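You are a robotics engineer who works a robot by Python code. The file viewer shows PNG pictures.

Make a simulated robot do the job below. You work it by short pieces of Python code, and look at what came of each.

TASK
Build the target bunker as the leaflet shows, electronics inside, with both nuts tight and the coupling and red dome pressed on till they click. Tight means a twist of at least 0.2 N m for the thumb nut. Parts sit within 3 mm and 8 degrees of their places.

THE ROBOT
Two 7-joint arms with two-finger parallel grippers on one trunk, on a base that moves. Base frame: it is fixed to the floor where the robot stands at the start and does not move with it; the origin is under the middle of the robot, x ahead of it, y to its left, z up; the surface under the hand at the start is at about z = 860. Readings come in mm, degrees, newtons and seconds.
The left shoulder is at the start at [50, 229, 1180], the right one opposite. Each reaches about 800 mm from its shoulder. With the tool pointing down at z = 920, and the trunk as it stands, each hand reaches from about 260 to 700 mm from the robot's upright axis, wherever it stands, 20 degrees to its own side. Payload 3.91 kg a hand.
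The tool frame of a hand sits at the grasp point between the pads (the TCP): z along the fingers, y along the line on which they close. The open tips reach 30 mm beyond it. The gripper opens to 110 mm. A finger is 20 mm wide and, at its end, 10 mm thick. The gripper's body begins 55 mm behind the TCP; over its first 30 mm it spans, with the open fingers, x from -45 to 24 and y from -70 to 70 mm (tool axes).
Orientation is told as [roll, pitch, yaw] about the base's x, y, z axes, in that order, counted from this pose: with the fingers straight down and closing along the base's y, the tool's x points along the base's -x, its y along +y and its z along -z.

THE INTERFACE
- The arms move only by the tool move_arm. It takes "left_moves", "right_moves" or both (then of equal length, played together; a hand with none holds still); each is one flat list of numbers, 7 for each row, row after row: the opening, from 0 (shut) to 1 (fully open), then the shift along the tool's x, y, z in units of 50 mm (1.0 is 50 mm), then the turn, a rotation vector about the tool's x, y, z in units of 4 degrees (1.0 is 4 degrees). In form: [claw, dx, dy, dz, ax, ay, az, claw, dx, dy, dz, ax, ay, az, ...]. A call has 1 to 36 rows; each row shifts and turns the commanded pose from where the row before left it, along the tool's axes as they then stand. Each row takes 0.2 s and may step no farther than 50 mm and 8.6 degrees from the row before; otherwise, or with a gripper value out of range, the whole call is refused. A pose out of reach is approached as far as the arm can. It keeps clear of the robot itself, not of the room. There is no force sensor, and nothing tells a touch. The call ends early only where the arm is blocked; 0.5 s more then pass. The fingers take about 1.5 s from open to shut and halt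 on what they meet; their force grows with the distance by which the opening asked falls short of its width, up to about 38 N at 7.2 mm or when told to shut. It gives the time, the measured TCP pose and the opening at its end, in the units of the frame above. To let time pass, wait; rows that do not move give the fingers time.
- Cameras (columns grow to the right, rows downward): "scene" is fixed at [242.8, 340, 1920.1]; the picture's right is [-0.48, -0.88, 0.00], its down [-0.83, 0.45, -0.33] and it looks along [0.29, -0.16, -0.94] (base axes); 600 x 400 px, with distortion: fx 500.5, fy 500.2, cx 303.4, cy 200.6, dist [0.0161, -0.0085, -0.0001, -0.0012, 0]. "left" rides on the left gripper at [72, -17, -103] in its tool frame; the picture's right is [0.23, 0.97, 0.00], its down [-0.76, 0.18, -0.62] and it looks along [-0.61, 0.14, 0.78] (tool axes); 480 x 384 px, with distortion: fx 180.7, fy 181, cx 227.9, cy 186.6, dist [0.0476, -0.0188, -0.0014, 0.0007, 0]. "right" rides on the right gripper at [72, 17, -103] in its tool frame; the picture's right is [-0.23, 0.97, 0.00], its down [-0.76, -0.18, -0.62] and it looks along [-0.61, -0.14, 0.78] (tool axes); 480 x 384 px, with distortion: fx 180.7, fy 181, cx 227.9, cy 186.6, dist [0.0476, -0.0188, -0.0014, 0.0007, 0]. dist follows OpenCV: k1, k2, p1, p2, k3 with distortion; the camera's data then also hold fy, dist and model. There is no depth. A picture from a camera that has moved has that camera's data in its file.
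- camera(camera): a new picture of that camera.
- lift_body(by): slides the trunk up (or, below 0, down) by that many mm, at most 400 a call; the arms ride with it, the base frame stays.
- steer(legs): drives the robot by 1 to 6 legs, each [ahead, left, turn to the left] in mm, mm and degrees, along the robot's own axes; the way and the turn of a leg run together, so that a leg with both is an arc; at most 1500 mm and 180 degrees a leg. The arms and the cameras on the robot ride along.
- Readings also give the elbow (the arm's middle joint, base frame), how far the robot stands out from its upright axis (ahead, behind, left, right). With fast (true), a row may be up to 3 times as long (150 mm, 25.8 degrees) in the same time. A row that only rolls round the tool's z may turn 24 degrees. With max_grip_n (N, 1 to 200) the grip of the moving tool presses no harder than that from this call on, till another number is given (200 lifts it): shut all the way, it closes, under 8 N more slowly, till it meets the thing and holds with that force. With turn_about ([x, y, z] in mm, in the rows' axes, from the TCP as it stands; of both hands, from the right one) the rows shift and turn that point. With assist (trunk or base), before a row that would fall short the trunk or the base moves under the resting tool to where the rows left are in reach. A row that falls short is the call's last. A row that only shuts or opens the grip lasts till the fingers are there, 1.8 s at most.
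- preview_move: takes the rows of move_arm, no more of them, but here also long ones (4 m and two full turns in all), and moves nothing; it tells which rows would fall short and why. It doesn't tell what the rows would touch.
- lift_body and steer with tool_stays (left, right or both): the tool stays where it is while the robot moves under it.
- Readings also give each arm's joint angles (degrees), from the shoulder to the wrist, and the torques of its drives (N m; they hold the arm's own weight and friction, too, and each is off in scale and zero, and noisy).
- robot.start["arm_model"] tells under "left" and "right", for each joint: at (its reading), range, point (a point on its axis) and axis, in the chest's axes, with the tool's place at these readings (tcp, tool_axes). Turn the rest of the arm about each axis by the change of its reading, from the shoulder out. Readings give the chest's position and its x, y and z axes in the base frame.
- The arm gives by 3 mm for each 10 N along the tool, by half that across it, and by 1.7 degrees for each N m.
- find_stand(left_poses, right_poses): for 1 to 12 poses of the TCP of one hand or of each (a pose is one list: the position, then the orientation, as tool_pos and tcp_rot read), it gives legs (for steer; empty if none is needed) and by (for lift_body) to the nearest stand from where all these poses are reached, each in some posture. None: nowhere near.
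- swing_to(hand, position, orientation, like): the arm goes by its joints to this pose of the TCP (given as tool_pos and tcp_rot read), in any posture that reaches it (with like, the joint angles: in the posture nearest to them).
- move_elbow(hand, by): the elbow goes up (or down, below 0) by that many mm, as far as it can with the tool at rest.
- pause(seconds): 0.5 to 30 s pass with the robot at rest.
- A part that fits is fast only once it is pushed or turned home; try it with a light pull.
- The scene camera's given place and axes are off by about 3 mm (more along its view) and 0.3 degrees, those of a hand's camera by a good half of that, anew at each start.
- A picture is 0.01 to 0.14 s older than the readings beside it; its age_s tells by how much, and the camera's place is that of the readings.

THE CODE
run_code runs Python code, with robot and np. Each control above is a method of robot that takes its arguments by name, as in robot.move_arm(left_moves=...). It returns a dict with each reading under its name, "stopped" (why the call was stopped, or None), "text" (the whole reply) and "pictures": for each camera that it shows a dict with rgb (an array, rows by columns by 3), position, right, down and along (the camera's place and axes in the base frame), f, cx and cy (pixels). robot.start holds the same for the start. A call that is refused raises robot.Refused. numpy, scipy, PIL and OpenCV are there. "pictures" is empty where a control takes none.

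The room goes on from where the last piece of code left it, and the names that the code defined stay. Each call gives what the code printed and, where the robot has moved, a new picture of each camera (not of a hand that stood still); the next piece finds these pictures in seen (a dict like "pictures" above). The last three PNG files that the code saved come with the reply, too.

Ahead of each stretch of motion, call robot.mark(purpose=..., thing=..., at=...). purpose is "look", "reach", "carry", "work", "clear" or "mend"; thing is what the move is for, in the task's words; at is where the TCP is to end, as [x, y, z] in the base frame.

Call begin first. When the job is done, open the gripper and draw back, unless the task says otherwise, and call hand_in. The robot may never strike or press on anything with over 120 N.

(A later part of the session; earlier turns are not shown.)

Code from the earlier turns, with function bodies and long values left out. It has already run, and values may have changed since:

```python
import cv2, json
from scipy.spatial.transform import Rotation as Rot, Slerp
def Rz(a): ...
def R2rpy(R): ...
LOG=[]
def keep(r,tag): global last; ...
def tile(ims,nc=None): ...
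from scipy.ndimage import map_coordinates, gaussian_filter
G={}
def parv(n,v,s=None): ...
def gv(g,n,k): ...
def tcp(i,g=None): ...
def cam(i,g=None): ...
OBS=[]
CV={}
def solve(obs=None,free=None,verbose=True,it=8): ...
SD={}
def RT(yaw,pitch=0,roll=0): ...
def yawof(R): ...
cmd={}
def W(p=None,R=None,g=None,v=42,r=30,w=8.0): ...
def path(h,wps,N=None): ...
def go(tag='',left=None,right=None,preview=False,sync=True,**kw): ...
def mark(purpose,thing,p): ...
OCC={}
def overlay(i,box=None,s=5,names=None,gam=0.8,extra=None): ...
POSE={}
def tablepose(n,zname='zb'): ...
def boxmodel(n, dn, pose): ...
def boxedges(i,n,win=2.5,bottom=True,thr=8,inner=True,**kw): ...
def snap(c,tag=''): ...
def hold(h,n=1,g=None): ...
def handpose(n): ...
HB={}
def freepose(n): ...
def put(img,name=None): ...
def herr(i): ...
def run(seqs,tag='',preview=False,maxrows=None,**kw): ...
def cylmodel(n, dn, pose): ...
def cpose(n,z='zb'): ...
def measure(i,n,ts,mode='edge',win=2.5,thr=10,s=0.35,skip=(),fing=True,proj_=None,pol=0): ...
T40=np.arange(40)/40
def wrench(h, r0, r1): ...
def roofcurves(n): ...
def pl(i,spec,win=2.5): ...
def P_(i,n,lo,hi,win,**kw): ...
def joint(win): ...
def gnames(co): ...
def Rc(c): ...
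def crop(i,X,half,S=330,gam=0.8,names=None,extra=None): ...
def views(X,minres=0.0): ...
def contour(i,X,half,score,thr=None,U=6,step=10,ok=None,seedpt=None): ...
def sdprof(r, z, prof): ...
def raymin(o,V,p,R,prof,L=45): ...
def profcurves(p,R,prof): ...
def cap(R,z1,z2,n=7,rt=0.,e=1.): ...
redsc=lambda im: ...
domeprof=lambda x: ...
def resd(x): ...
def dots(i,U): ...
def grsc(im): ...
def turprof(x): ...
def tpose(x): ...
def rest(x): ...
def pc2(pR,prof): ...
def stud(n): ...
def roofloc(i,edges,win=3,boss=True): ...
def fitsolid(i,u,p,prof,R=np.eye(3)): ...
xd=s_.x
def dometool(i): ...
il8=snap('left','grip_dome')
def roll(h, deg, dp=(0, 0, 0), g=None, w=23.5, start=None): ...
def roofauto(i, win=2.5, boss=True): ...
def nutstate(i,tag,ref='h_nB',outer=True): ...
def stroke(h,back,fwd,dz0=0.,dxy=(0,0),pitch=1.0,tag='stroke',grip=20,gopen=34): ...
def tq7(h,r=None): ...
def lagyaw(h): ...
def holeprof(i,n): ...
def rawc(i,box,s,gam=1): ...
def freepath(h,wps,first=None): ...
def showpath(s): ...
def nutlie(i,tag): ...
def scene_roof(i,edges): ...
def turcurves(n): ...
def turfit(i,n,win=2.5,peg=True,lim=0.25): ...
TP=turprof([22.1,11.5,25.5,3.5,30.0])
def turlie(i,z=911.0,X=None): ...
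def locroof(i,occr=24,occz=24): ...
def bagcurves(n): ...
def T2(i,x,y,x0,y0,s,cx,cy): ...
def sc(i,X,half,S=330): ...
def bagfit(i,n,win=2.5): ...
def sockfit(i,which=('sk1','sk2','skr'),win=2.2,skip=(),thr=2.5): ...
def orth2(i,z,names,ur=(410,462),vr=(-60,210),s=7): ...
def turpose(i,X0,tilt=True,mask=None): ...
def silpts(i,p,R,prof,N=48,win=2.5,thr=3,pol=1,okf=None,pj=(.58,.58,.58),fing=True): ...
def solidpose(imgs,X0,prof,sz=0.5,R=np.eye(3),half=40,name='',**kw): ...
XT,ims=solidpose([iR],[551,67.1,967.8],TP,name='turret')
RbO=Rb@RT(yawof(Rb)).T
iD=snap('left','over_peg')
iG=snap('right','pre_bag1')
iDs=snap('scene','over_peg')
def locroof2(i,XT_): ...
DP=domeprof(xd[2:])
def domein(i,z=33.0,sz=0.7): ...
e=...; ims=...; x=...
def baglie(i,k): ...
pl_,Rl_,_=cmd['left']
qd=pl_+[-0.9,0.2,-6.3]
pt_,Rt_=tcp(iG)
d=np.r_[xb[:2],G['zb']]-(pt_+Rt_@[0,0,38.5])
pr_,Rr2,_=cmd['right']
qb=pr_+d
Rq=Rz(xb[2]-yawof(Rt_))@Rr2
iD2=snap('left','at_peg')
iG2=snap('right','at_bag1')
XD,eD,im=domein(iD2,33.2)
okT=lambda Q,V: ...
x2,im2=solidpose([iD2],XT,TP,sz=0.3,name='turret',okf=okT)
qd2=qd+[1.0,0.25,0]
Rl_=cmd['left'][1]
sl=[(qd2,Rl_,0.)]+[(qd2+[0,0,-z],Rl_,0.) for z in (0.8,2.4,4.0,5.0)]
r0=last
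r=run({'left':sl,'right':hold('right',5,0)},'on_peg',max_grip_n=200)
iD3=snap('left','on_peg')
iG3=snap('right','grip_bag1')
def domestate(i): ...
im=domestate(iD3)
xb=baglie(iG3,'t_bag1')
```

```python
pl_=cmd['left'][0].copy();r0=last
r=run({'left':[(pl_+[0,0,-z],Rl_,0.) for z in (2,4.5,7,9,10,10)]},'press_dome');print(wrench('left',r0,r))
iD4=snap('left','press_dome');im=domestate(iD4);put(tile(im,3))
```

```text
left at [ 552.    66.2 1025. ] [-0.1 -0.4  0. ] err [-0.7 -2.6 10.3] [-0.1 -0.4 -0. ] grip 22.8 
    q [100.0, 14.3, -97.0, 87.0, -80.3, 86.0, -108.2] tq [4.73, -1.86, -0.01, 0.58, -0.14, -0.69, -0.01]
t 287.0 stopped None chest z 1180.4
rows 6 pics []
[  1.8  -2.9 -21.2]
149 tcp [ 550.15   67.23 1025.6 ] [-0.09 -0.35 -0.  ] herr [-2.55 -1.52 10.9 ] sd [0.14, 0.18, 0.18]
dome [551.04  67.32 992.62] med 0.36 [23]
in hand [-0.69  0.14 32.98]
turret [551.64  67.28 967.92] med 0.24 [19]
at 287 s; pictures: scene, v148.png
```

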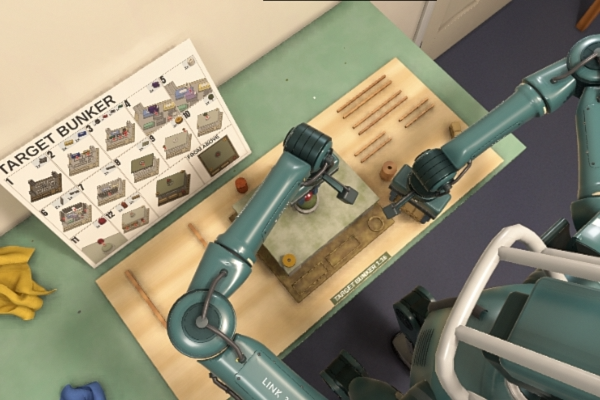

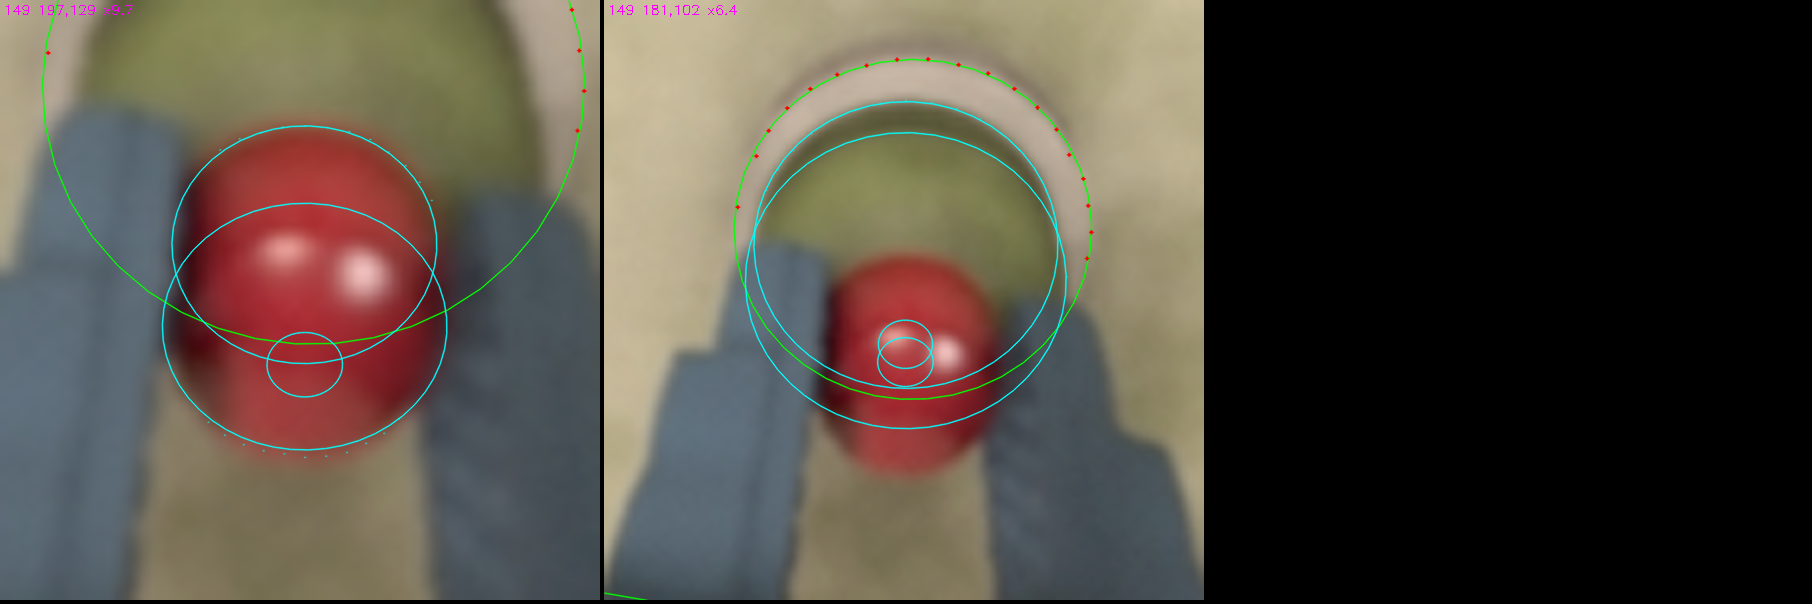

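```python
r0=last
r=run({'left':[(pl_+[0,0,z],Rl_,0.) for z in (-7,-3,0.5,3,4.0)]},'pull_dome');print(wrench('left',r0,r))
iD5=snap('left','pull_dome');locroof2(iD5,XT+[0,0,3]);X,e,im=domein(iD5,33.1)
okT=lambda Q,V:raymin(cam(iD5)['position'],V,X,np.eye(3),DP,30)>2.5
for z0 in (968,971.3): x2,im2=solidpose([iD5],[551.5,67.3,z0],TP,sz=0.05,name='turret',okf=okT)
put(tile([rawc(i,(195,100,265,185),8,0.8) for i in (iD3,iD4,iD5)],3))
for i in (iD3,iD4,iD5): print(LOG[i]['rgb'][108:150,226:232].astype(float).mean(1)[:,2].round(0).astype(int))
```

```text
left at [ 550.6   66.6 1029.5] [ 0.1  0.  -0.1] err [-2.1 -2.2  0.8] [ 0.1 -0.  -0.1] grip 22.8 
    q [100.4, 14.3, -96.7, 87.0, -79.8, 86.6, -108.3] tq [14.91, -0.12, 6.75, -0.92, 0.11, 0.07, 0.06]
t 288.2 stopped None chest z 1180.2
rows 5 pics []
[-2.1  3.5 25. ]
150 tcp [ 550.14   67.29 1028.61] [ 0.06 -0.05 -0.08] herr [-2.56 -1.46 -0.09] sd [0.14, 0.18, 0.18]
dome [550.86  67.52 995.64] med 0.39 [24]
turret [552.16  67.74 968.  ] med 0.13 [20]
turret [551.26  67.38 971.3 ] med 0.24 [19]
[ 84  85  94 114 130 134 131 131 126 106  67  42  36  35  43  48  48  48
  48  51  54  57  60  62  63  65  67  69  70  69  67  66  62  53  36  26
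  26  30  33  36  36  36]
[ 93  94 104 126 144 148 145 145 137 109  67  45  42  39  49  54  53  53
  53  56  59  63  67  69  71  73  74  76  77  76  73  72  69  60  41  30
  30  32  36  40  41  41]
[ 88  95 113 130 135 134 132 130 123  98  62  42  38  36  44  48  48  48
  48  50  53  56  60  62  63  65  66  68  68  68  65  64  62  53  36  26
  27  30  34  35  36  35]
at 288 s; pictures: scene, left, v149.png
```

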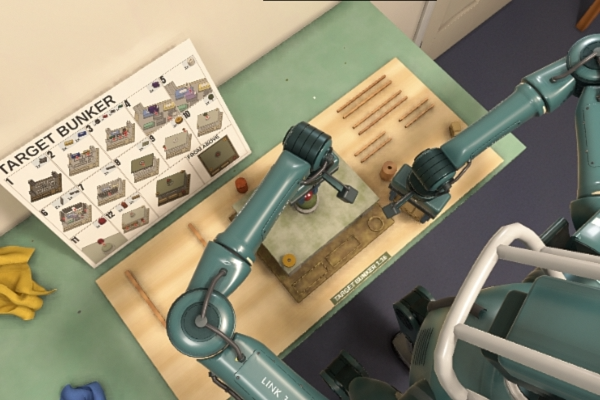

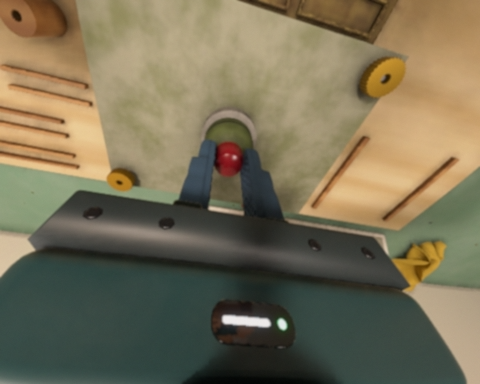

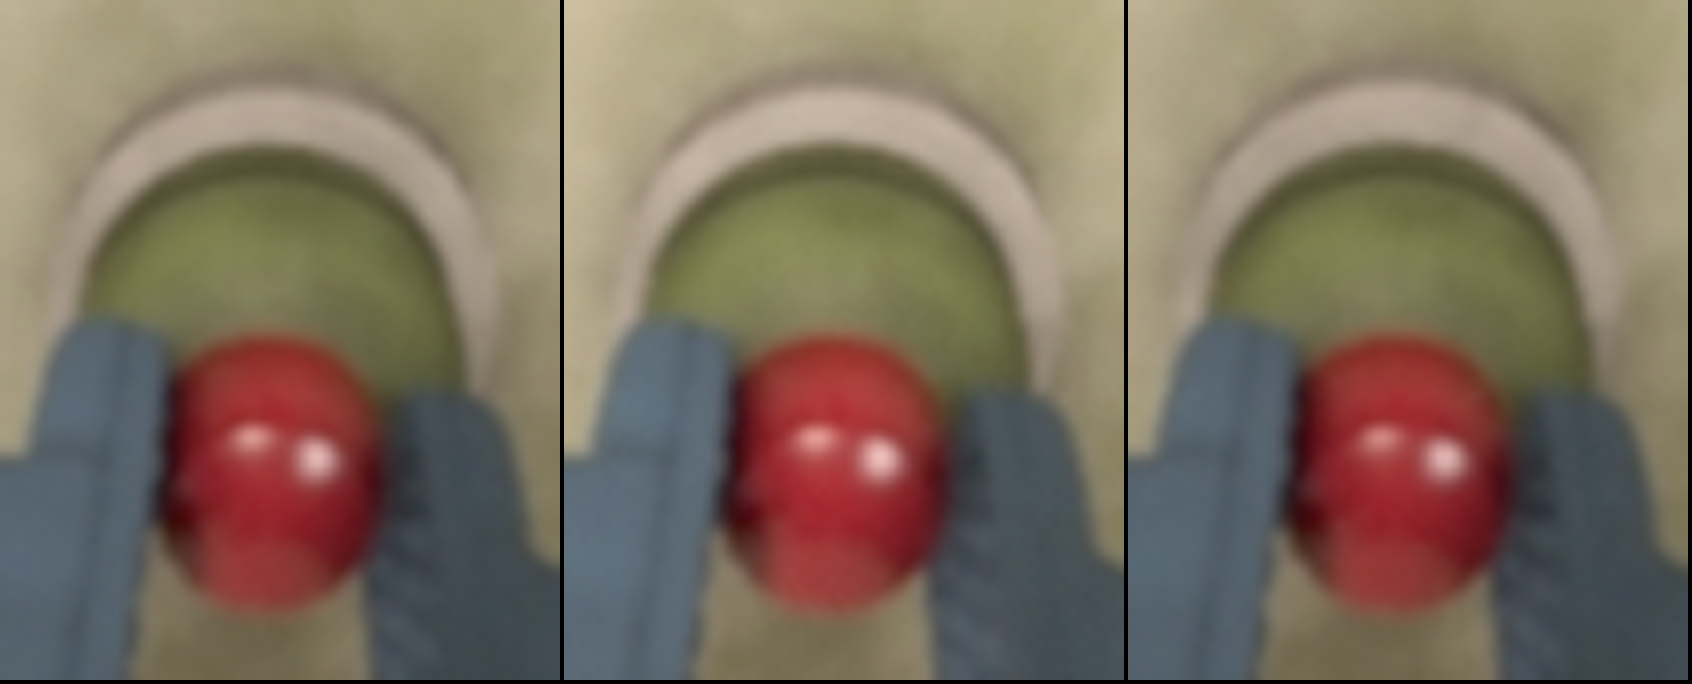

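```python
def radial(i,c0,angs,r0,r1,pol):
    im=LOG[i]['rgb'].astype(np.float32);out=[]
    for a in angs:
        d=np.array([np.sin(np.radians(a)),-np.cos(np.radians(a))]);t=np.array([-d[1],d[0]]);k=np.arange(r0,r1,0.1)
        Q=(np.array(c0)+k[:,None,None]*d+np.linspace(-2,2,5)[None,:,None]*t).astype(np.float32)
        pr=cv2.remap(im,Q[...,0],Q[...,1],cv2.INTER_CUBIC).mean(1)[:,2];g=pol*gaussian_filter(pr,6,order=1);j=8+np.argmax(g[8:-8]);out.append(k[j]+0.1*.5*(g[j-1]-g[j+1])/(g[j-1]-2*g[j]+g[j+1]))
    return np.array(out)
angs=[-80,-65,-50,-35,-20,0,20,35,50,65,80,95]
for i in (iD2,iD3,iD4,iD5): print(i,radial(i,(229,141),angs,19,27,1).round(2))
iDs2=snap('scene','pull_dome')
put(tile([rawc(i,(290,180,330,220),14,0.8) for i in (iDs,iDs2)],3))
```

```text
145 [24.73 24.91 24.95 24.87 24.74 24.28 23.82 23.54 23.07 22.71 22.47 23.41]
147 [25.03 24.91 24.55 24.25 23.96 23.38 23.16 23.05 22.79 22.69 22.62 23.67]
149 [24.93 24.93 24.61 24.37 24.03 23.62 23.36 23.11 22.95 22.84 22.76 23.77]
150 [24.95 24.95 24.65 24.42 24.07 23.62 23.38 23.1  22.91 22.79 22.72 23.71]
at 288 s; pictures: v150.png
```

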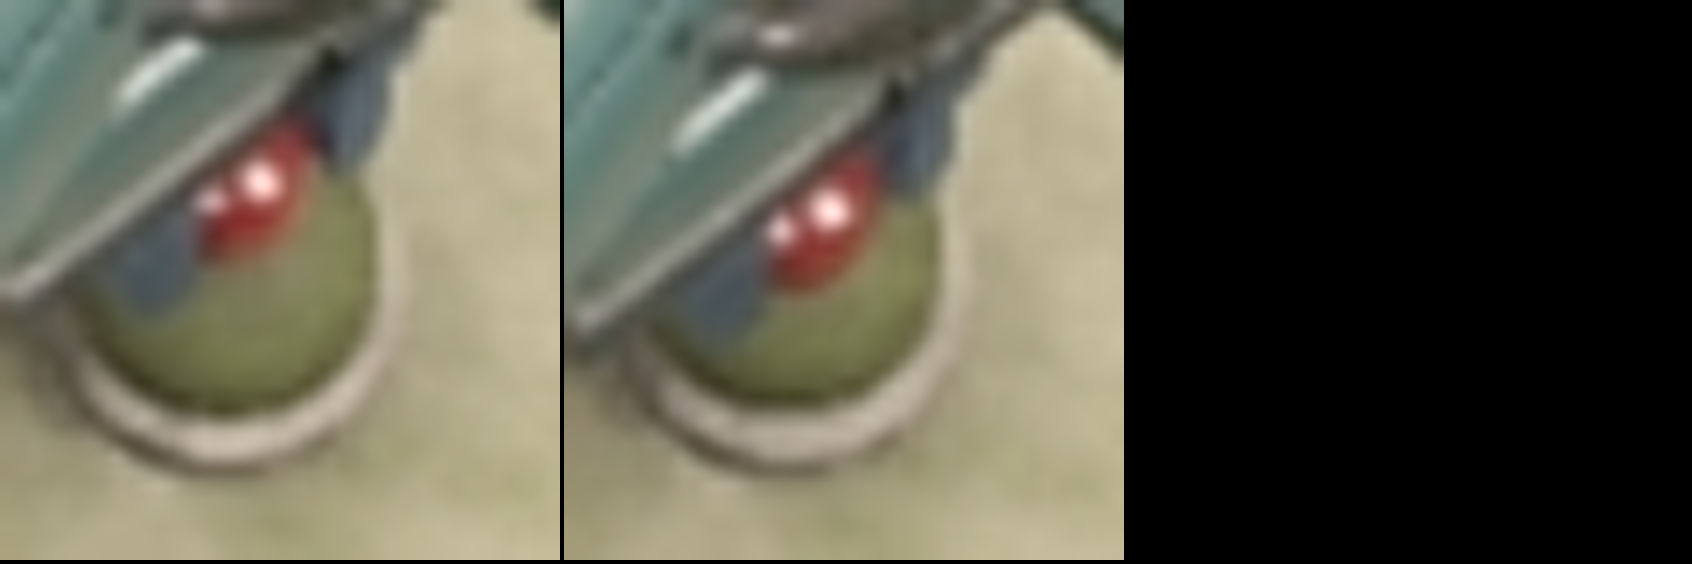

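```python
q=pl_+[-0.2,0,-0.2]
r=run({'left':[(q+[0,0,z],Rl_,0.) for z in (2.6,0.8,0)]+[(q,Rl_,38/110)]},'rel_dome')
iD6=snap('left','rel_dome');im=domestate(iD6);put(tile(im,3))
```

```text
left at [ 550.5   66.8 1025.1] [ 0.1 -0.1 -0.1] err [-2.  -2.   0.6] [ 0.1 -0.1 -0.1] grip 37.9 
    q [100.0, 14.3, -96.9, 87.1, -80.2, 86.2, -108.2] tq [13.78, -0.04, 6.78, -0.73, 0.04, 0.02, 0.0]
t 289.3 stopped None chest z 1180.3
rows 4 pics []
152 tcp [ 550.42   67.09 1025.36] [ 0.1  -0.07 -0.11] herr [-2.08 -1.66  0.86] sd [0.14, 0.18, 0.18]
dome [551.22  67.41 992.21] med 0.63 [47]
in hand [-0.77  0.27 33.16]
turret [551.65  67.34 967.87] med 0.24 [21]
at 289 s; pictures: scene, left, v151.png
```

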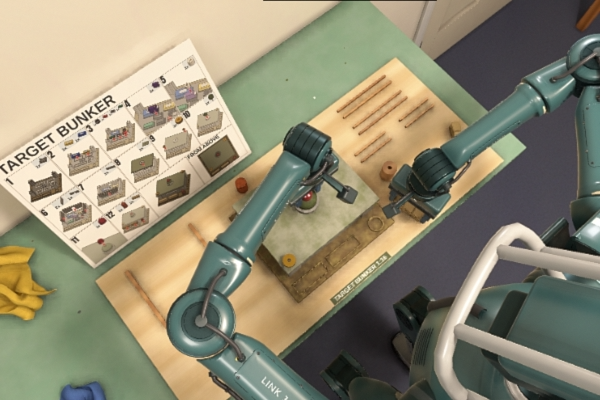

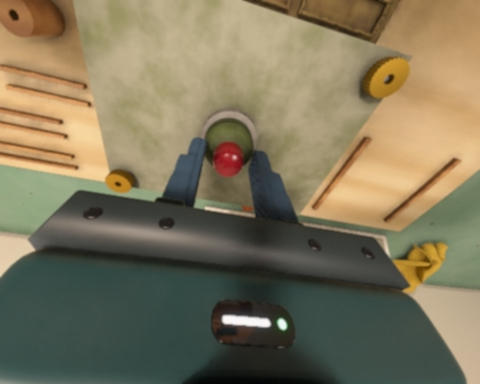

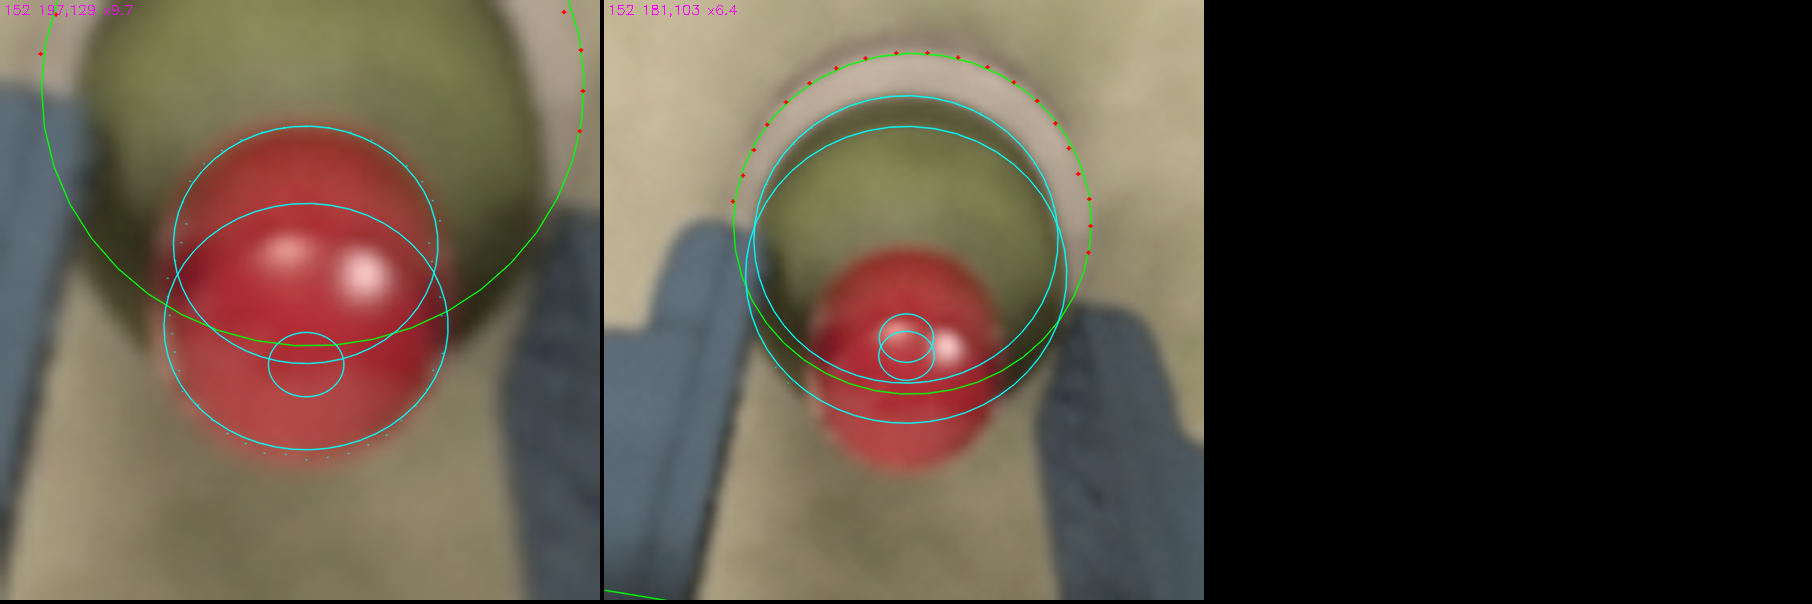

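```python
pl_,Rl_,_=cmd['left'];pBa=np.array([G['t_bar0']+0.5,G['t_bar1']+1.3,938.0])
sl=path('left',[W(pl_+[4,0,26],None,39,v=22,r=10),W([680,130,1022],None,40,v=42,r=40),W(pBa,None,40,v=32)])
pr_,Rr2,_=cmd['right'];pS2_=np.array([435.0+3.2,61.0+2.0,934.6]);RS2=RbO@RT(-0.25)
sr=hold('right',1)+path('right',[W(pr_+[-2,2,40],RbO@RT(-76),0,v=24,r=14),W([403,-55,950],RbO@RT(-46),0,v=40,r=30),W([410,25,950],RbO@RT(-10),0,v=40,r=25),W(pS2_+[0,0,9],RS2,0,v=26,r=6),W(pS2_,RS2,0,v=9)])
showpath(sl);showpath(sr)
def umax(s,hl=51,hw=10.5): return [round(q[0][0]+abs(q[1][0,1])*hl+abs(q[1][0,0])*hw) for q in s]
print(umax(sr))
mark('carry','sandbag',pS2_)
r=run({'left':sl,'right':sr},'over_sk2',maxrows=22)
iK=snap('right','over_sk2');iL=snap('left','pre_bar');print(iK,iL)
```

```text
[ 554.   69. 1034.] 0 g38 | [ 566.   74. 1048.] 0 g39 | [ 599.   90. 1041.] 0 g39 | [ 631.  106. 1033.] 0 g40 | [ 663.  122. 1023.] 0 g40 | [681. 131. 999.] 0 g40 | [685. 134. 972.] 0 g40 | [688. 136. 949.] 0 g40 | [689. 137. 938.] 0 g40
[ 421. -110.  911.] -78 g0 | [ 420. -109.  922.] -78 g0 | [ 418. -106.  945.] -76 g0 | [415. -95. 950.] -69 g0 | [411. -81. 950.] -61 g0 | [407. -67. 950.] -53 g0 | [405. -53. 950.] -45 g0 | [405. -36. 950.] -37 g0 | [406. -18. 950.] -30 g0 | [408.  -1. 950.] -22 g0 | [410.  16. 950.] -14 g0 | [419.  36. 948.] -7 g0 | [433.  56. 945.] -2 g0 | [438.  63. 938.] 0 g0 | [438.  63. 935.] 0 g0
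[473, 472, 470, 466, 460, 454, 449, 444, 440, 436, 433, 435, 445, 449, 449]
left at [687.4 134.  939.5] [ 0.1 -0.1  0. ] err [-1.3 -2.6  1.5] [ 0.1 -0.1  0. ] grip 38.8 
    q [88.7, 7.9, -99.4, 48.5, -84.8, 81.9, -139.8] tq [17.19, -0.65, 4.73, -0.19, 0.01, 0.02, -0.03]
right at [435.2  60.2 931.6] [ 0.4 -0.4 -0.3] err [-3.  -2.8 -3. ] [ 0.17 -0.25 -0.05] grip 70.8 
    q [98.7, 13.7, -109.6, 110.9, -88.4, 70.3, -84.2] tq [11.46, -0.14, 5.82, -0.86, -0.1, -0.14, 0.08]
t 292.6 stopped None chest z 1178.4
rows 15 pics []
153 154
at 293 s; pictures: scene, right, left
```

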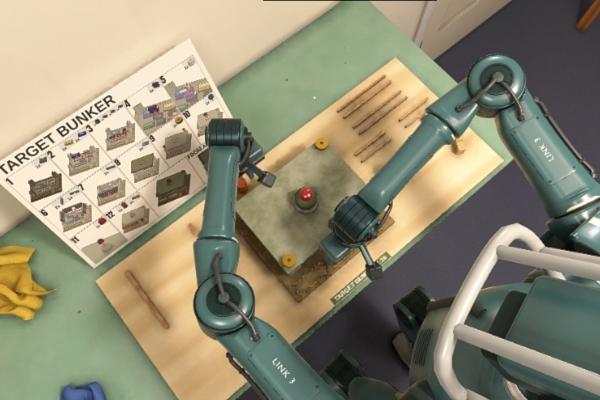

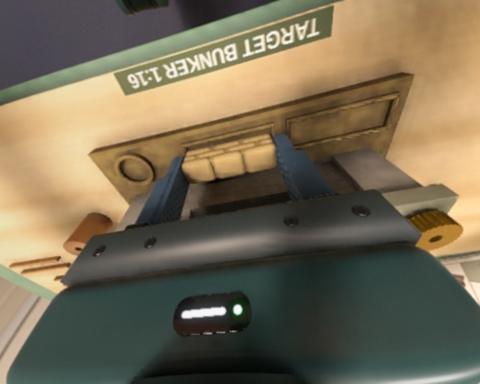

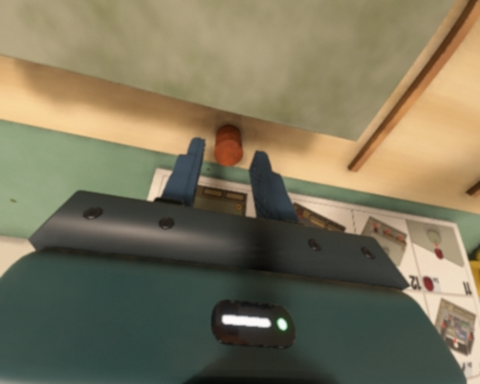

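```python
def baghand(n,i0,x):
    p,R=tcp(i0);e=R.T@(np.r_[x[:2],G['zb']]-p);HB['h_'+n]=np.diag([-1.,1,-1]);M=R.T@Rz(x[2]);w=np.degrees(Rot.from_matrix(M@HB['h_'+n].T).as_rotvec());print(e.round(2),w.round(2))
    parv('h_'+n,[e[0],e[1],e[2],w[0],w[1],w[2]],[0.7,0.4,0.4,0.3,1.0,0.4]);boxmodel(n+'H','d_bag',handpose('h_'+n));bagcurves(n+'H')
baghand('bag1',iG3,xb)
def frontloc(i,held=None,which=('sk1','sk2','skr')):
    if held:
        p,R=POSE[held][0](G,i);OCC['_b']=(p+[0,0,12.5],np.degrees(np.arctan2(R[1,0],R[0,0])),[10.5,36,13] if 'bag' in held else [12,12,20],i,i)
    for rep in range(3):
        sockfit(i,which,win=2.5 if rep==0 else 1.8)
        solve(obs=[o for o in OBS if o['i']==i and o['n'].startswith('sk')],free=[f'i{i}_'],verbose=False)
    OCC.pop('_b',None)
    print(i,'tcp',tcp(i)[0].round(2),R2rpy(tcp(i)[1]).round(2),'herr',herr(i).round(2),'sd',[round(float(SD[f'i{i}_{k}']),2) for k in range(3)])
frontloc(iK,'bag1H')
p,R=POSE['bag1H'][0](G,iK);print('bag',p.round(2),R2rpy(R@np.diag([-1.,1,-1])).round(2))
put(overlay(iK,(70,60,430,230),5,names=[k for k in CV if k.startswith('bag1H')]))
put(tile([rawc(i,(165,115,300,195),7,0.8) for i in (iG3,iK)],2))
def barlie(i):
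    n=f'barL{i}';parv('c_'+n+'_',gv(G,'t_bar',2),[4,4]);cylmodel(n,'d_bar',cpose('c_'+n+'_'))
    BP=[[G['d_bar0'],0],[G['d_bar0'],G['d_bar1']]];x,ims=solidpose([i],[G['t_bar0'],G['t_bar1'],G['zb']],BP,sz=0.05,half=34,name='barrel',pol=1,pj=(0,.8,.6),thr=2)
    pt,Rt=tcp(i);print('in tool',(Rt.T@(x-pt)).round(2));return x,ims[0]
XBa,im=barlie(iL);put(im)
```

```text
[-1.000e-02 -2.100e-01  3.883e+01] [ 0.18 -0.19 -0.1 ]
153 tcp [434.16  60.38 930.81] [ 0.37 -0.29 -0.16] herr [-4.04 -2.62 -3.79] sd [0.15, 0.23, 0.23]
bag [434.37  60.42 891.98] [ 0.19 -0.48 -0.06]
barrel [688.26 135.21 867.23] med 0.32 [48]
in tool [-1.62  0.43 71.86]
at 293 s; pictures: v152.png, v153.png, v154.png
```

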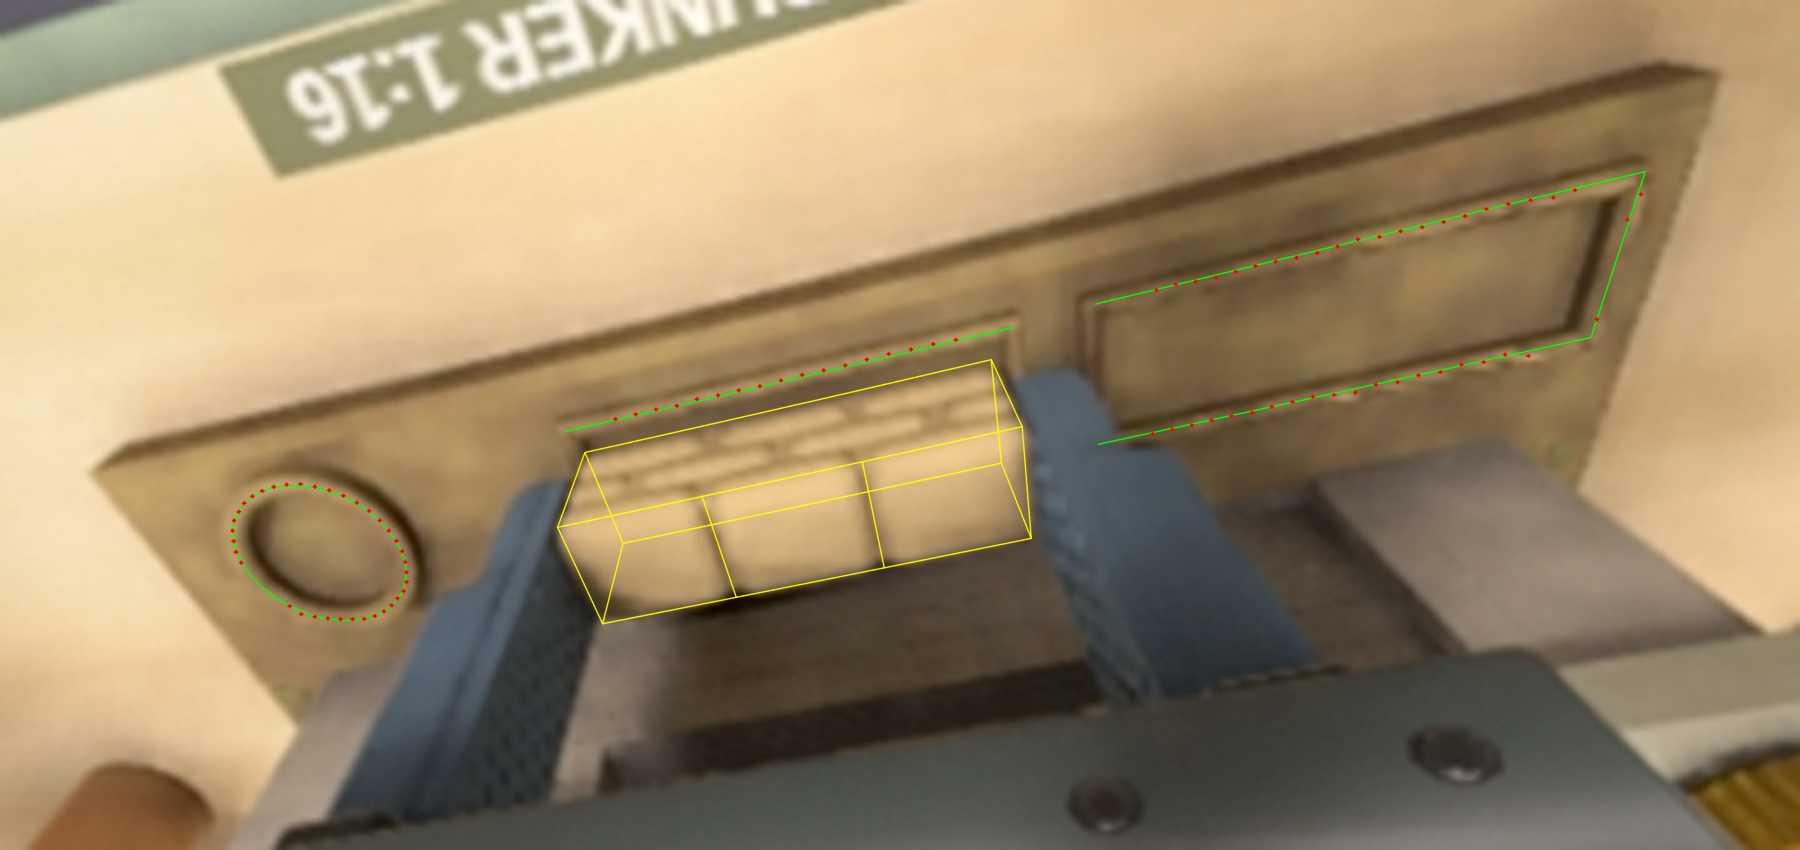

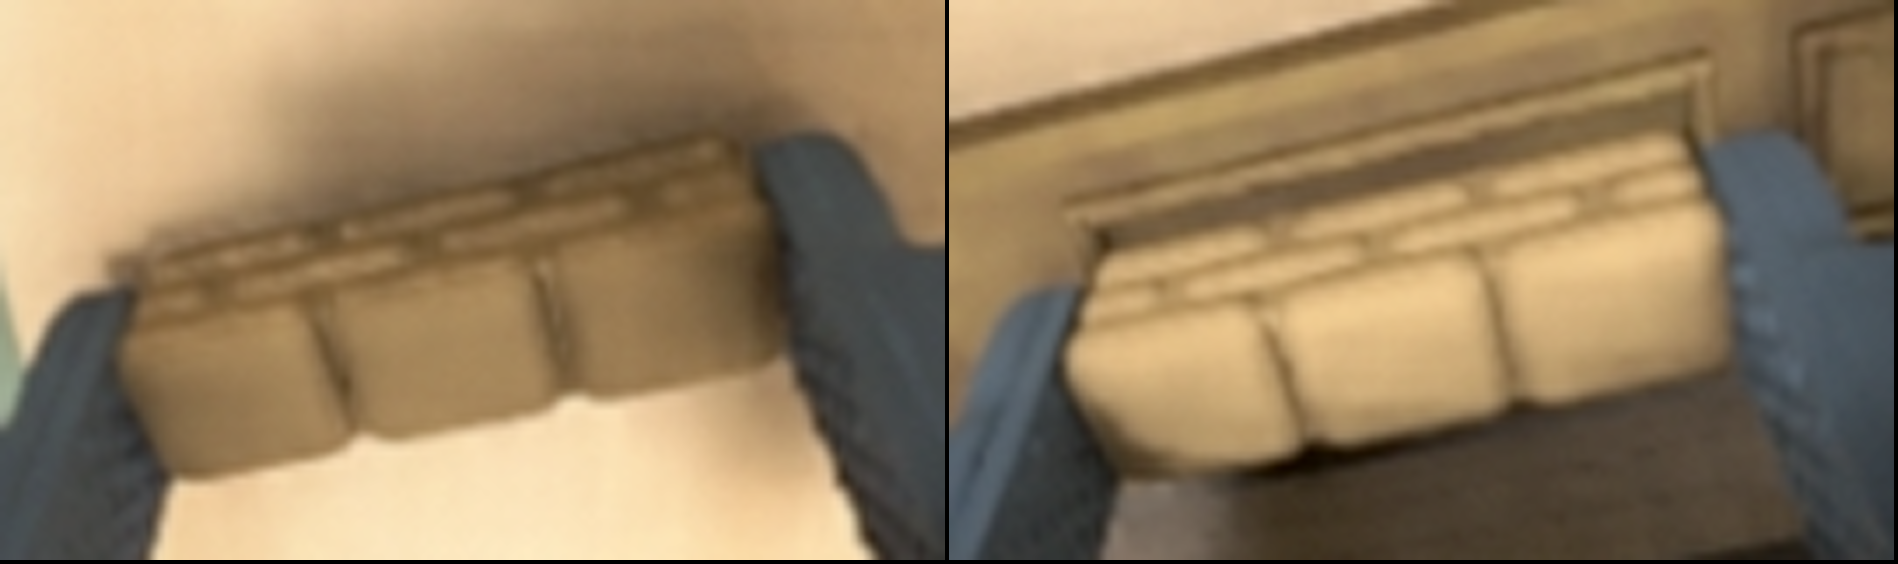

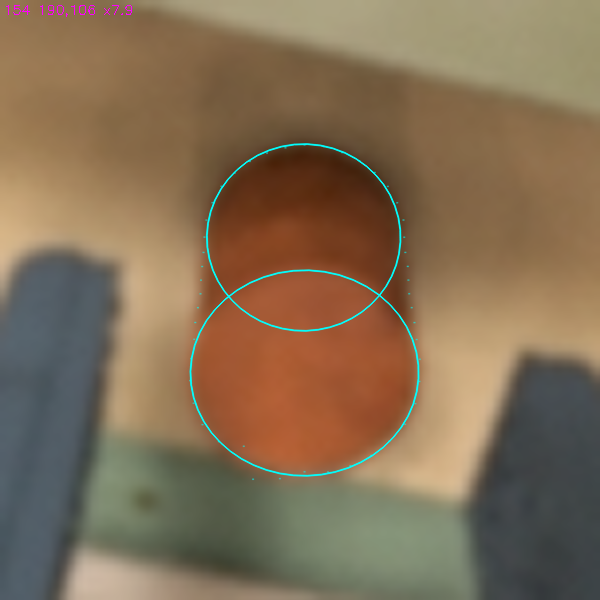

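```python
pr_,Rr2,_=cmd['right'];qk=pr_+[0.4,0.5,0]
pt_,Rt_=tcp(iL);d=XBa-(pt_+Rt_@[0,0,44.0]);print(d);qb=cmd['left'][0]+d+[-0.2,0,-0.3]
r0=last
r=go('in_sk2',right=[W(qk+[0,0,-2],None,v=3,r=1),W(qk+[0,0,-9.6],None,v=4)],left=[W(qb,None,38,v=12)],sync=False);print(wrench('right',r0,r))
iK2=snap('right','in_sk2');iL2=snap('left','at_bar')
frontloc(iK2,'bag1H');p,R=POSE['bag1H'][0](G,iK2);print('bag',p.round(2),R2rpy(R@np.diag([-1.,1,-1])).round(2))
XBa,im=barlie(iL2)
put(tile([overlay(iK2,(150,100,320,210),6,names=[k for k in CV if k.startswith('bag1H')]),im],2))
```

```text
[  1.63237893   0.46382259 -27.85993133]
left at [688.8 135.7 909.8] [ 0.1 -0.1 -0.1] err [-1.3 -1.4 -0. ] [ 0.1 -0.1 -0.1] grip 38.8 
    q [85.8, 6.9, -100.1, 46.1, -85.8, 79.5, -140.9] tq [17.54, -0.08, 5.02, 0.05, 0.03, -0.01, 0.07]
right at [435.1  60.9 921.1] [ 0.3 -0.4 -0.3] err [-3.5 -2.6 -3.9] [ 0.07 -0.25 -0.05] grip 70.8 
    q [97.8, 13.3, -110.3, 110.4, -89.4, 69.8, -84.0] tq [10.46, -0.56, 5.11, -1.18, 0.04, -0.06, 0.0]
t 293.8 stopped None chest z 1178.5
rows 4 pics []
[-0.4 -0.1 -2.7]
155 tcp [434.5   60.94 922.25] [ 0.23 -0.35 -0.23] herr [-4.1  -2.56 -2.75] sd [0.14, 0.22, 0.2]
bag [434.75  60.88 883.42] [ 0.05 -0.55 -0.13]
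barrel [687.69 135.12 867.23] med 0.85 [37]
in tool [ 0.53 -0.2  42.41]
at 294 s; pictures: scene, right, left, v155.png
```

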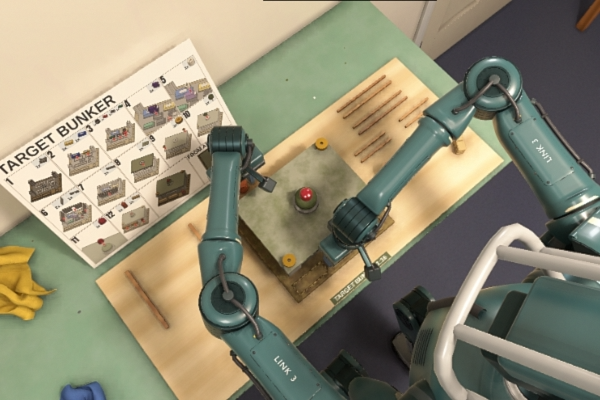

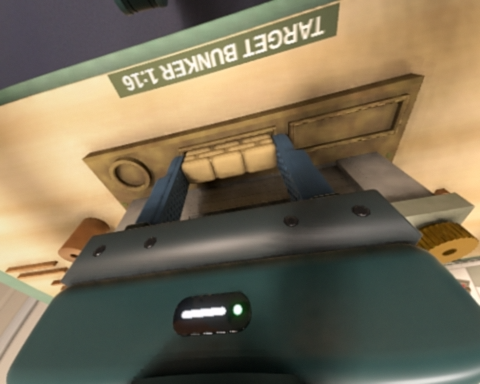

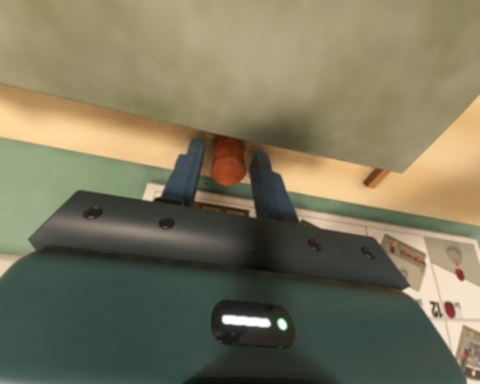

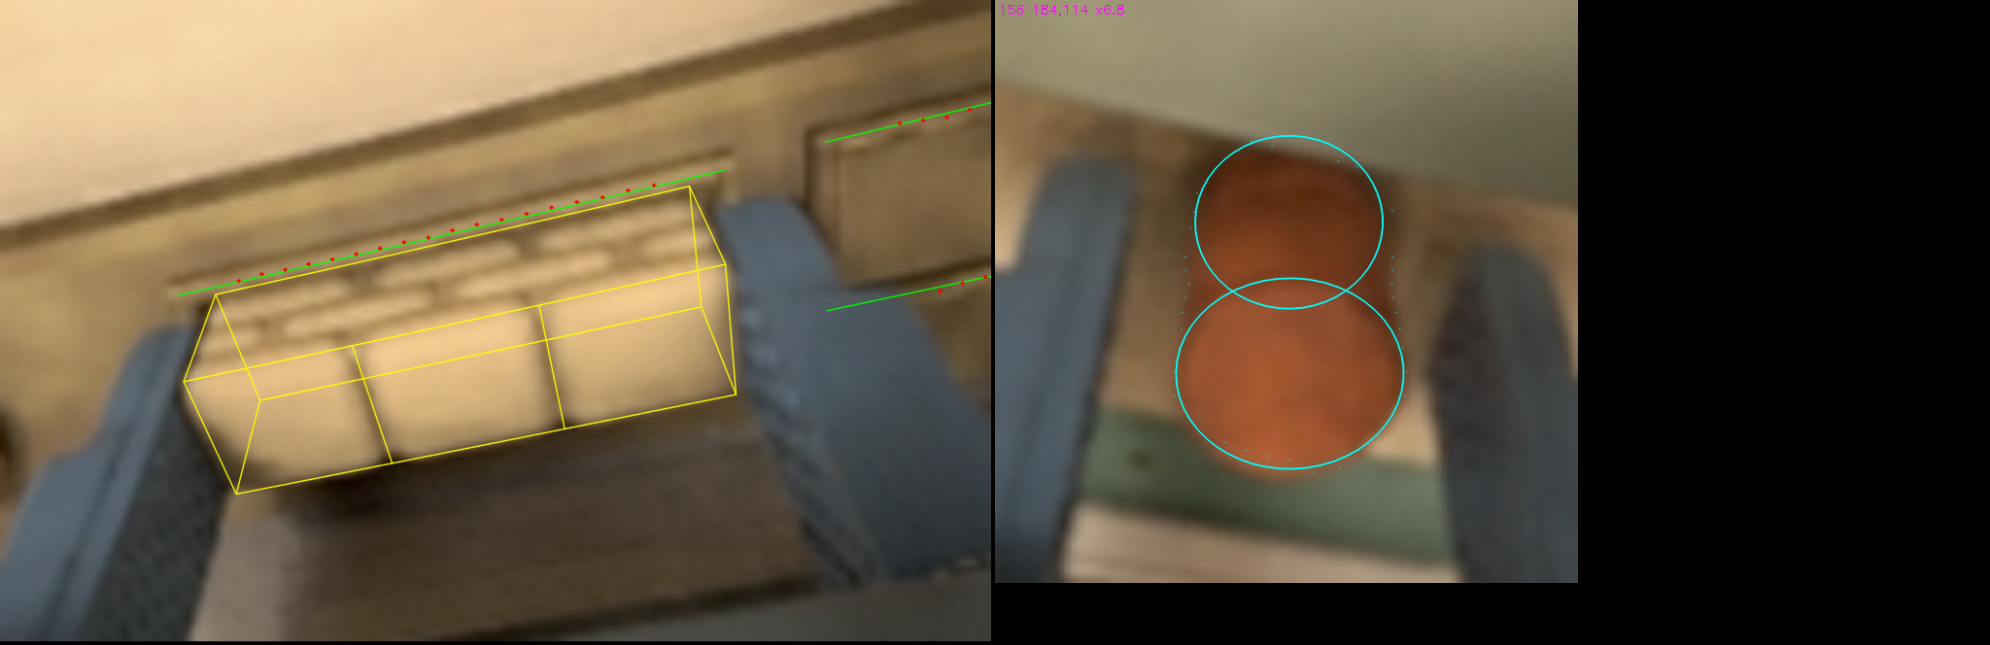

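```python
pr_,Rr2,_=cmd['right']
mark('clear','sandbag',pr_+[0,0,25])
r=run({'right':hold('right',1,82),'left':hold('left',1,0)},'rel_sk2')
iK3=snap('right','rel_sk2');iL3=snap('left','grip_bar')
frontloc(iK3,'bag1H')
def bagin(i,k,tag):
    n=f'bagI{i}';parv('z_'+n+'_',[G[k+'0'],G[k+'1'],883.4,0,0,-0.25],[2,2,0.3,0.3,0.5,1.5]);boxmodel(n,'d_bag',freepose('z_'+n+'_'));bagcurves(n)
    for rep in range(3):
        boxedges(i,n,2.5,bottom=False,thr=4,inner=False)
        for j in (0,1): measure(i,f'{n}S{j}',np.linspace(.25,.75,5),'line',2.5,4,skip=(n,),s=0.3)
        solve(obs=[o for o in OBS if o['n'].startswith(n)],free=['z_'+n+'_'],verbose=False)
    print(tag,gv(G,'z_'+n+'_',6).round(2),'socket',gv(G,k,3).round(2))
bagin(iK3,'k_2','bag 1');XBa,im=barlie(iL3)
put(tile([overlay(iK3,(150,100,320,210),6),im],2))
```

```text
right at [435.5  60.1 920.8] [ 0.3 -0.4 -0.4] err [-3.1 -3.4 -4.2] [ 0.07 -0.25 -0.15] grip 82.0 
    q [97.7, 13.2, -110.4, 110.3, -89.5, 69.8, -83.9] tq [11.56, 0.29, 5.67, -0.72, -0.03, -0.11, 0.03]
left at [689.5 135.3 909.8] [ 0.1 -0.1  0. ] err [-0.6 -1.7 -0. ] [ 0.1 -0.1  0. ] grip 23.3 
    q [85.8, 6.9, -100.1, 46.0, -85.7, 79.5, -141.0] tq [17.02, -0.72, 4.8, -0.22, 0.05, 0.05, -0.03]
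t 294.6 stopped None chest z 1178.4
rows 1 pics []
157 tcp [434.49  60.74 921.23] [ 0.27 -0.28 -0.24] herr [-4.11 -2.76 -3.77] sd [0.14, 0.23, 0.21]
bag 1 [ 4.3436e+02  6.0500e+01  8.8358e+02  2.1000e-01 -7.0000e-02  9.6000e-01] socket [ 4.348e+02  6.103e+01 -1.800e-01]
barrel [688.04 136.3  867.22] med 1.09 [17]
in tool [ 0.98  0.47 42.63]
at 295 s; pictures: scene, right, left, v156.png
```

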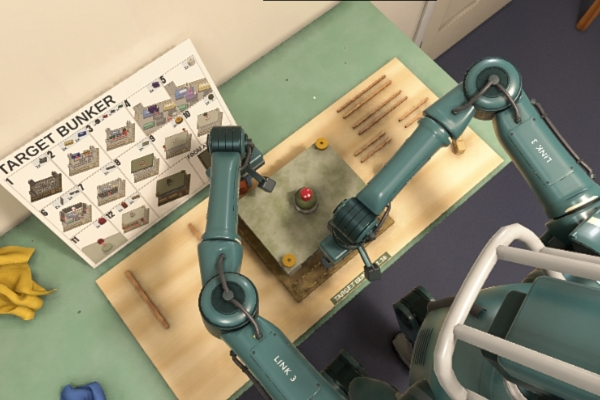

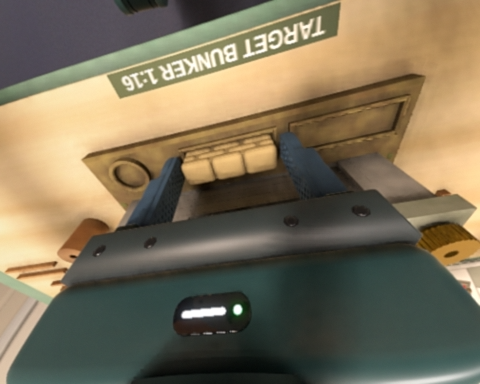

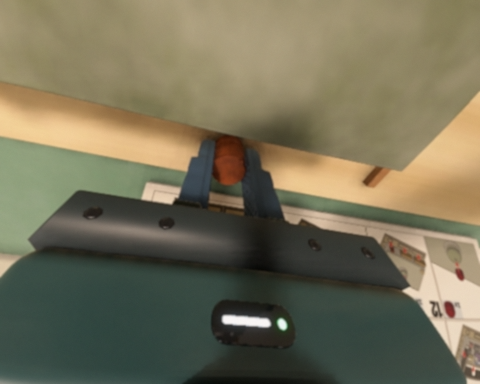

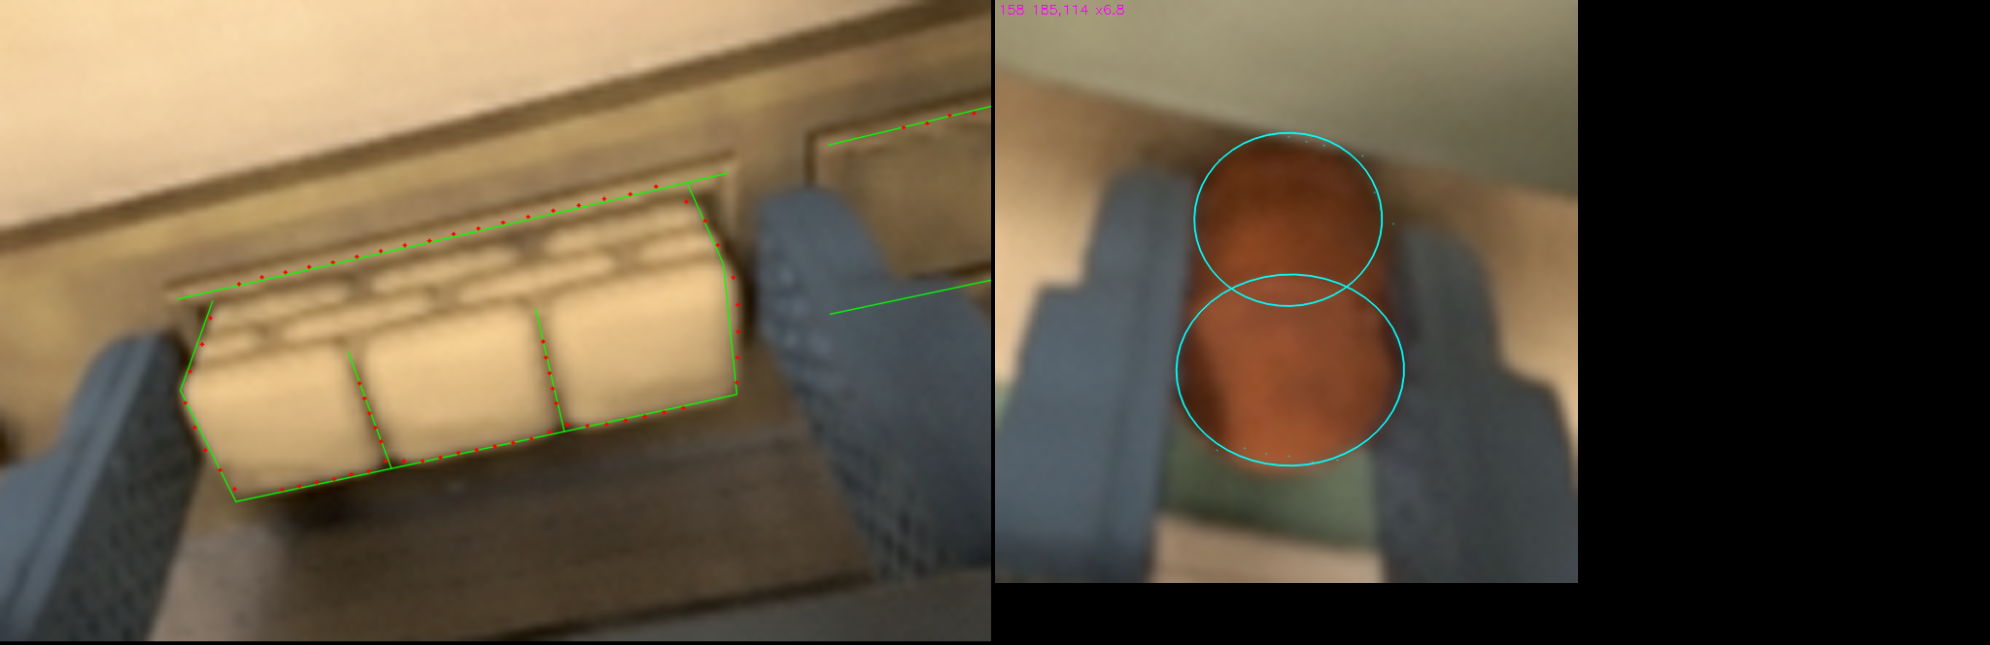

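```python
pl_,Rl_,_=cmd['left'];pRg=np.array([435.0+1.8,-30.9+1.6,889.5+3.5+42.5])
sl=path('left',[W([pl_[0]-2,pl_[1]-1,1012],None,0,v=38,r=35),W([612,88,1074],None,0,v=45,r=35),W([500,18,1074],None,0,v=45,r=35),W([pRg[0]-1,pRg[1],1030],None,0,v=42,r=25),W(pRg+[0,0,14],None,0,v=36,r=5),W(pRg,None,0,v=12)])
pr_,Rr2,_=cmd['right'];pb2=np.array([G['t_bag20']+3.4,G['t_bag21']+2.0,936.0]);Rb2=RbO@RT(G['t_bag22'])
sr=path('right',[W(pr_+[-3,0,34],None,83,v=26,r=12),W([412,-40,1000],RbO@RT(-28),84,v=45,r=40),W([455,-290,985],RbO@RT(-108),86,v=45,r=40),W(pb2,Rb2,86,v=30)])
showpath(sl);showpath(sr);print(umax(sr,57))
mark('carry','barrel',pRg)
r=run({'left':sl,'right':sr},'over_ring',maxrows=24)
iM=snap('left','over_ring');iN=snap('right','pre_bag2');print(iM,iN)
```

```text
[690. 137. 928.] 0 g0 | [689. 136. 965.] 0 g0 | [ 685.  134. 1001.] 0 g0 | [ 662.  120. 1033.] 0 g0 | [ 632.  100. 1058.] 0 g0 | [ 597.   79. 1073.] 0 g0 | [ 560.   56. 1074.] 0 g0 | [ 523.   32. 1074.] 0 g0 | [ 489.    9. 1065.] 0 g0 | [ 459.  -12. 1046.] 0 g0 | [ 438.  -28. 1019.] 0 g0 | [436. -29. 984.] 0 g0 | [437. -29. 949.] 0 g0 | [437. -29. 940.] 0 g0 | [437. -29. 936.] 0 g0
[437.  64. 938.] 0 g82 | [434.  56. 962.] -2 g83 | [427.  27. 974.] -10 g83 | [420.  -3. 985.] -18 g84 | [416. -33. 994.] -26 g84 | [416. -59. 998.] -34 g84 | [420. -84. 997.] -42 g84 | [ 424. -109.  996.] -50 g85 | [ 428. -134.  994.] -58 g85 | [ 432. -159.  993.] -66 g85 | [ 437. -184.  991.] -74 g85 | [ 441. -209.  990.] -82 g85 | [ 445. -234.  988.] -90 g86 | [ 450. -258.  987.] -98 g86 | [ 455. -279.  980.] -106 g86 | [ 461. -297.  965.] -114 g86 | [ 467. -307.  946.] -120 g86 | [ 470. -312.  936.] -123 g86
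[448, 447, 448, 448, 451, 457, 466, 474, 482, 489, 494, 499, 502, 508, 512, 517, 522, 524]
left at [434.2 -30.5 936.5] [ 0.1 -0.1 -0.1] err [-2.6 -1.2  1. ] [ 0.1 -0.1 -0.1] grip 23.3 
    q [94.0, -1.6, -103.8, 95.7, -87.4, 75.9, -83.6] tq [12.45, 0.13, 6.64, 0.03, 0.04, 0.01, 0.01]
right at [ 467.7 -313.7  931.6] [   0.     0.2 -123.3] err [-2.7 -2.2 -4.4] [-0.06  0.04  0.16] grip 85.8 
    q [106.0, 77.7, -119.6, 114.3, -92.6, 75.7, -20.6] tq [7.24, -3.04, 5.82, -0.24, 0.01, -0.05, 0.04]
t 298.6 stopped None chest z 1181.3
rows 18 pics []
159 160
at 299 s; pictures: scene, right, left
```

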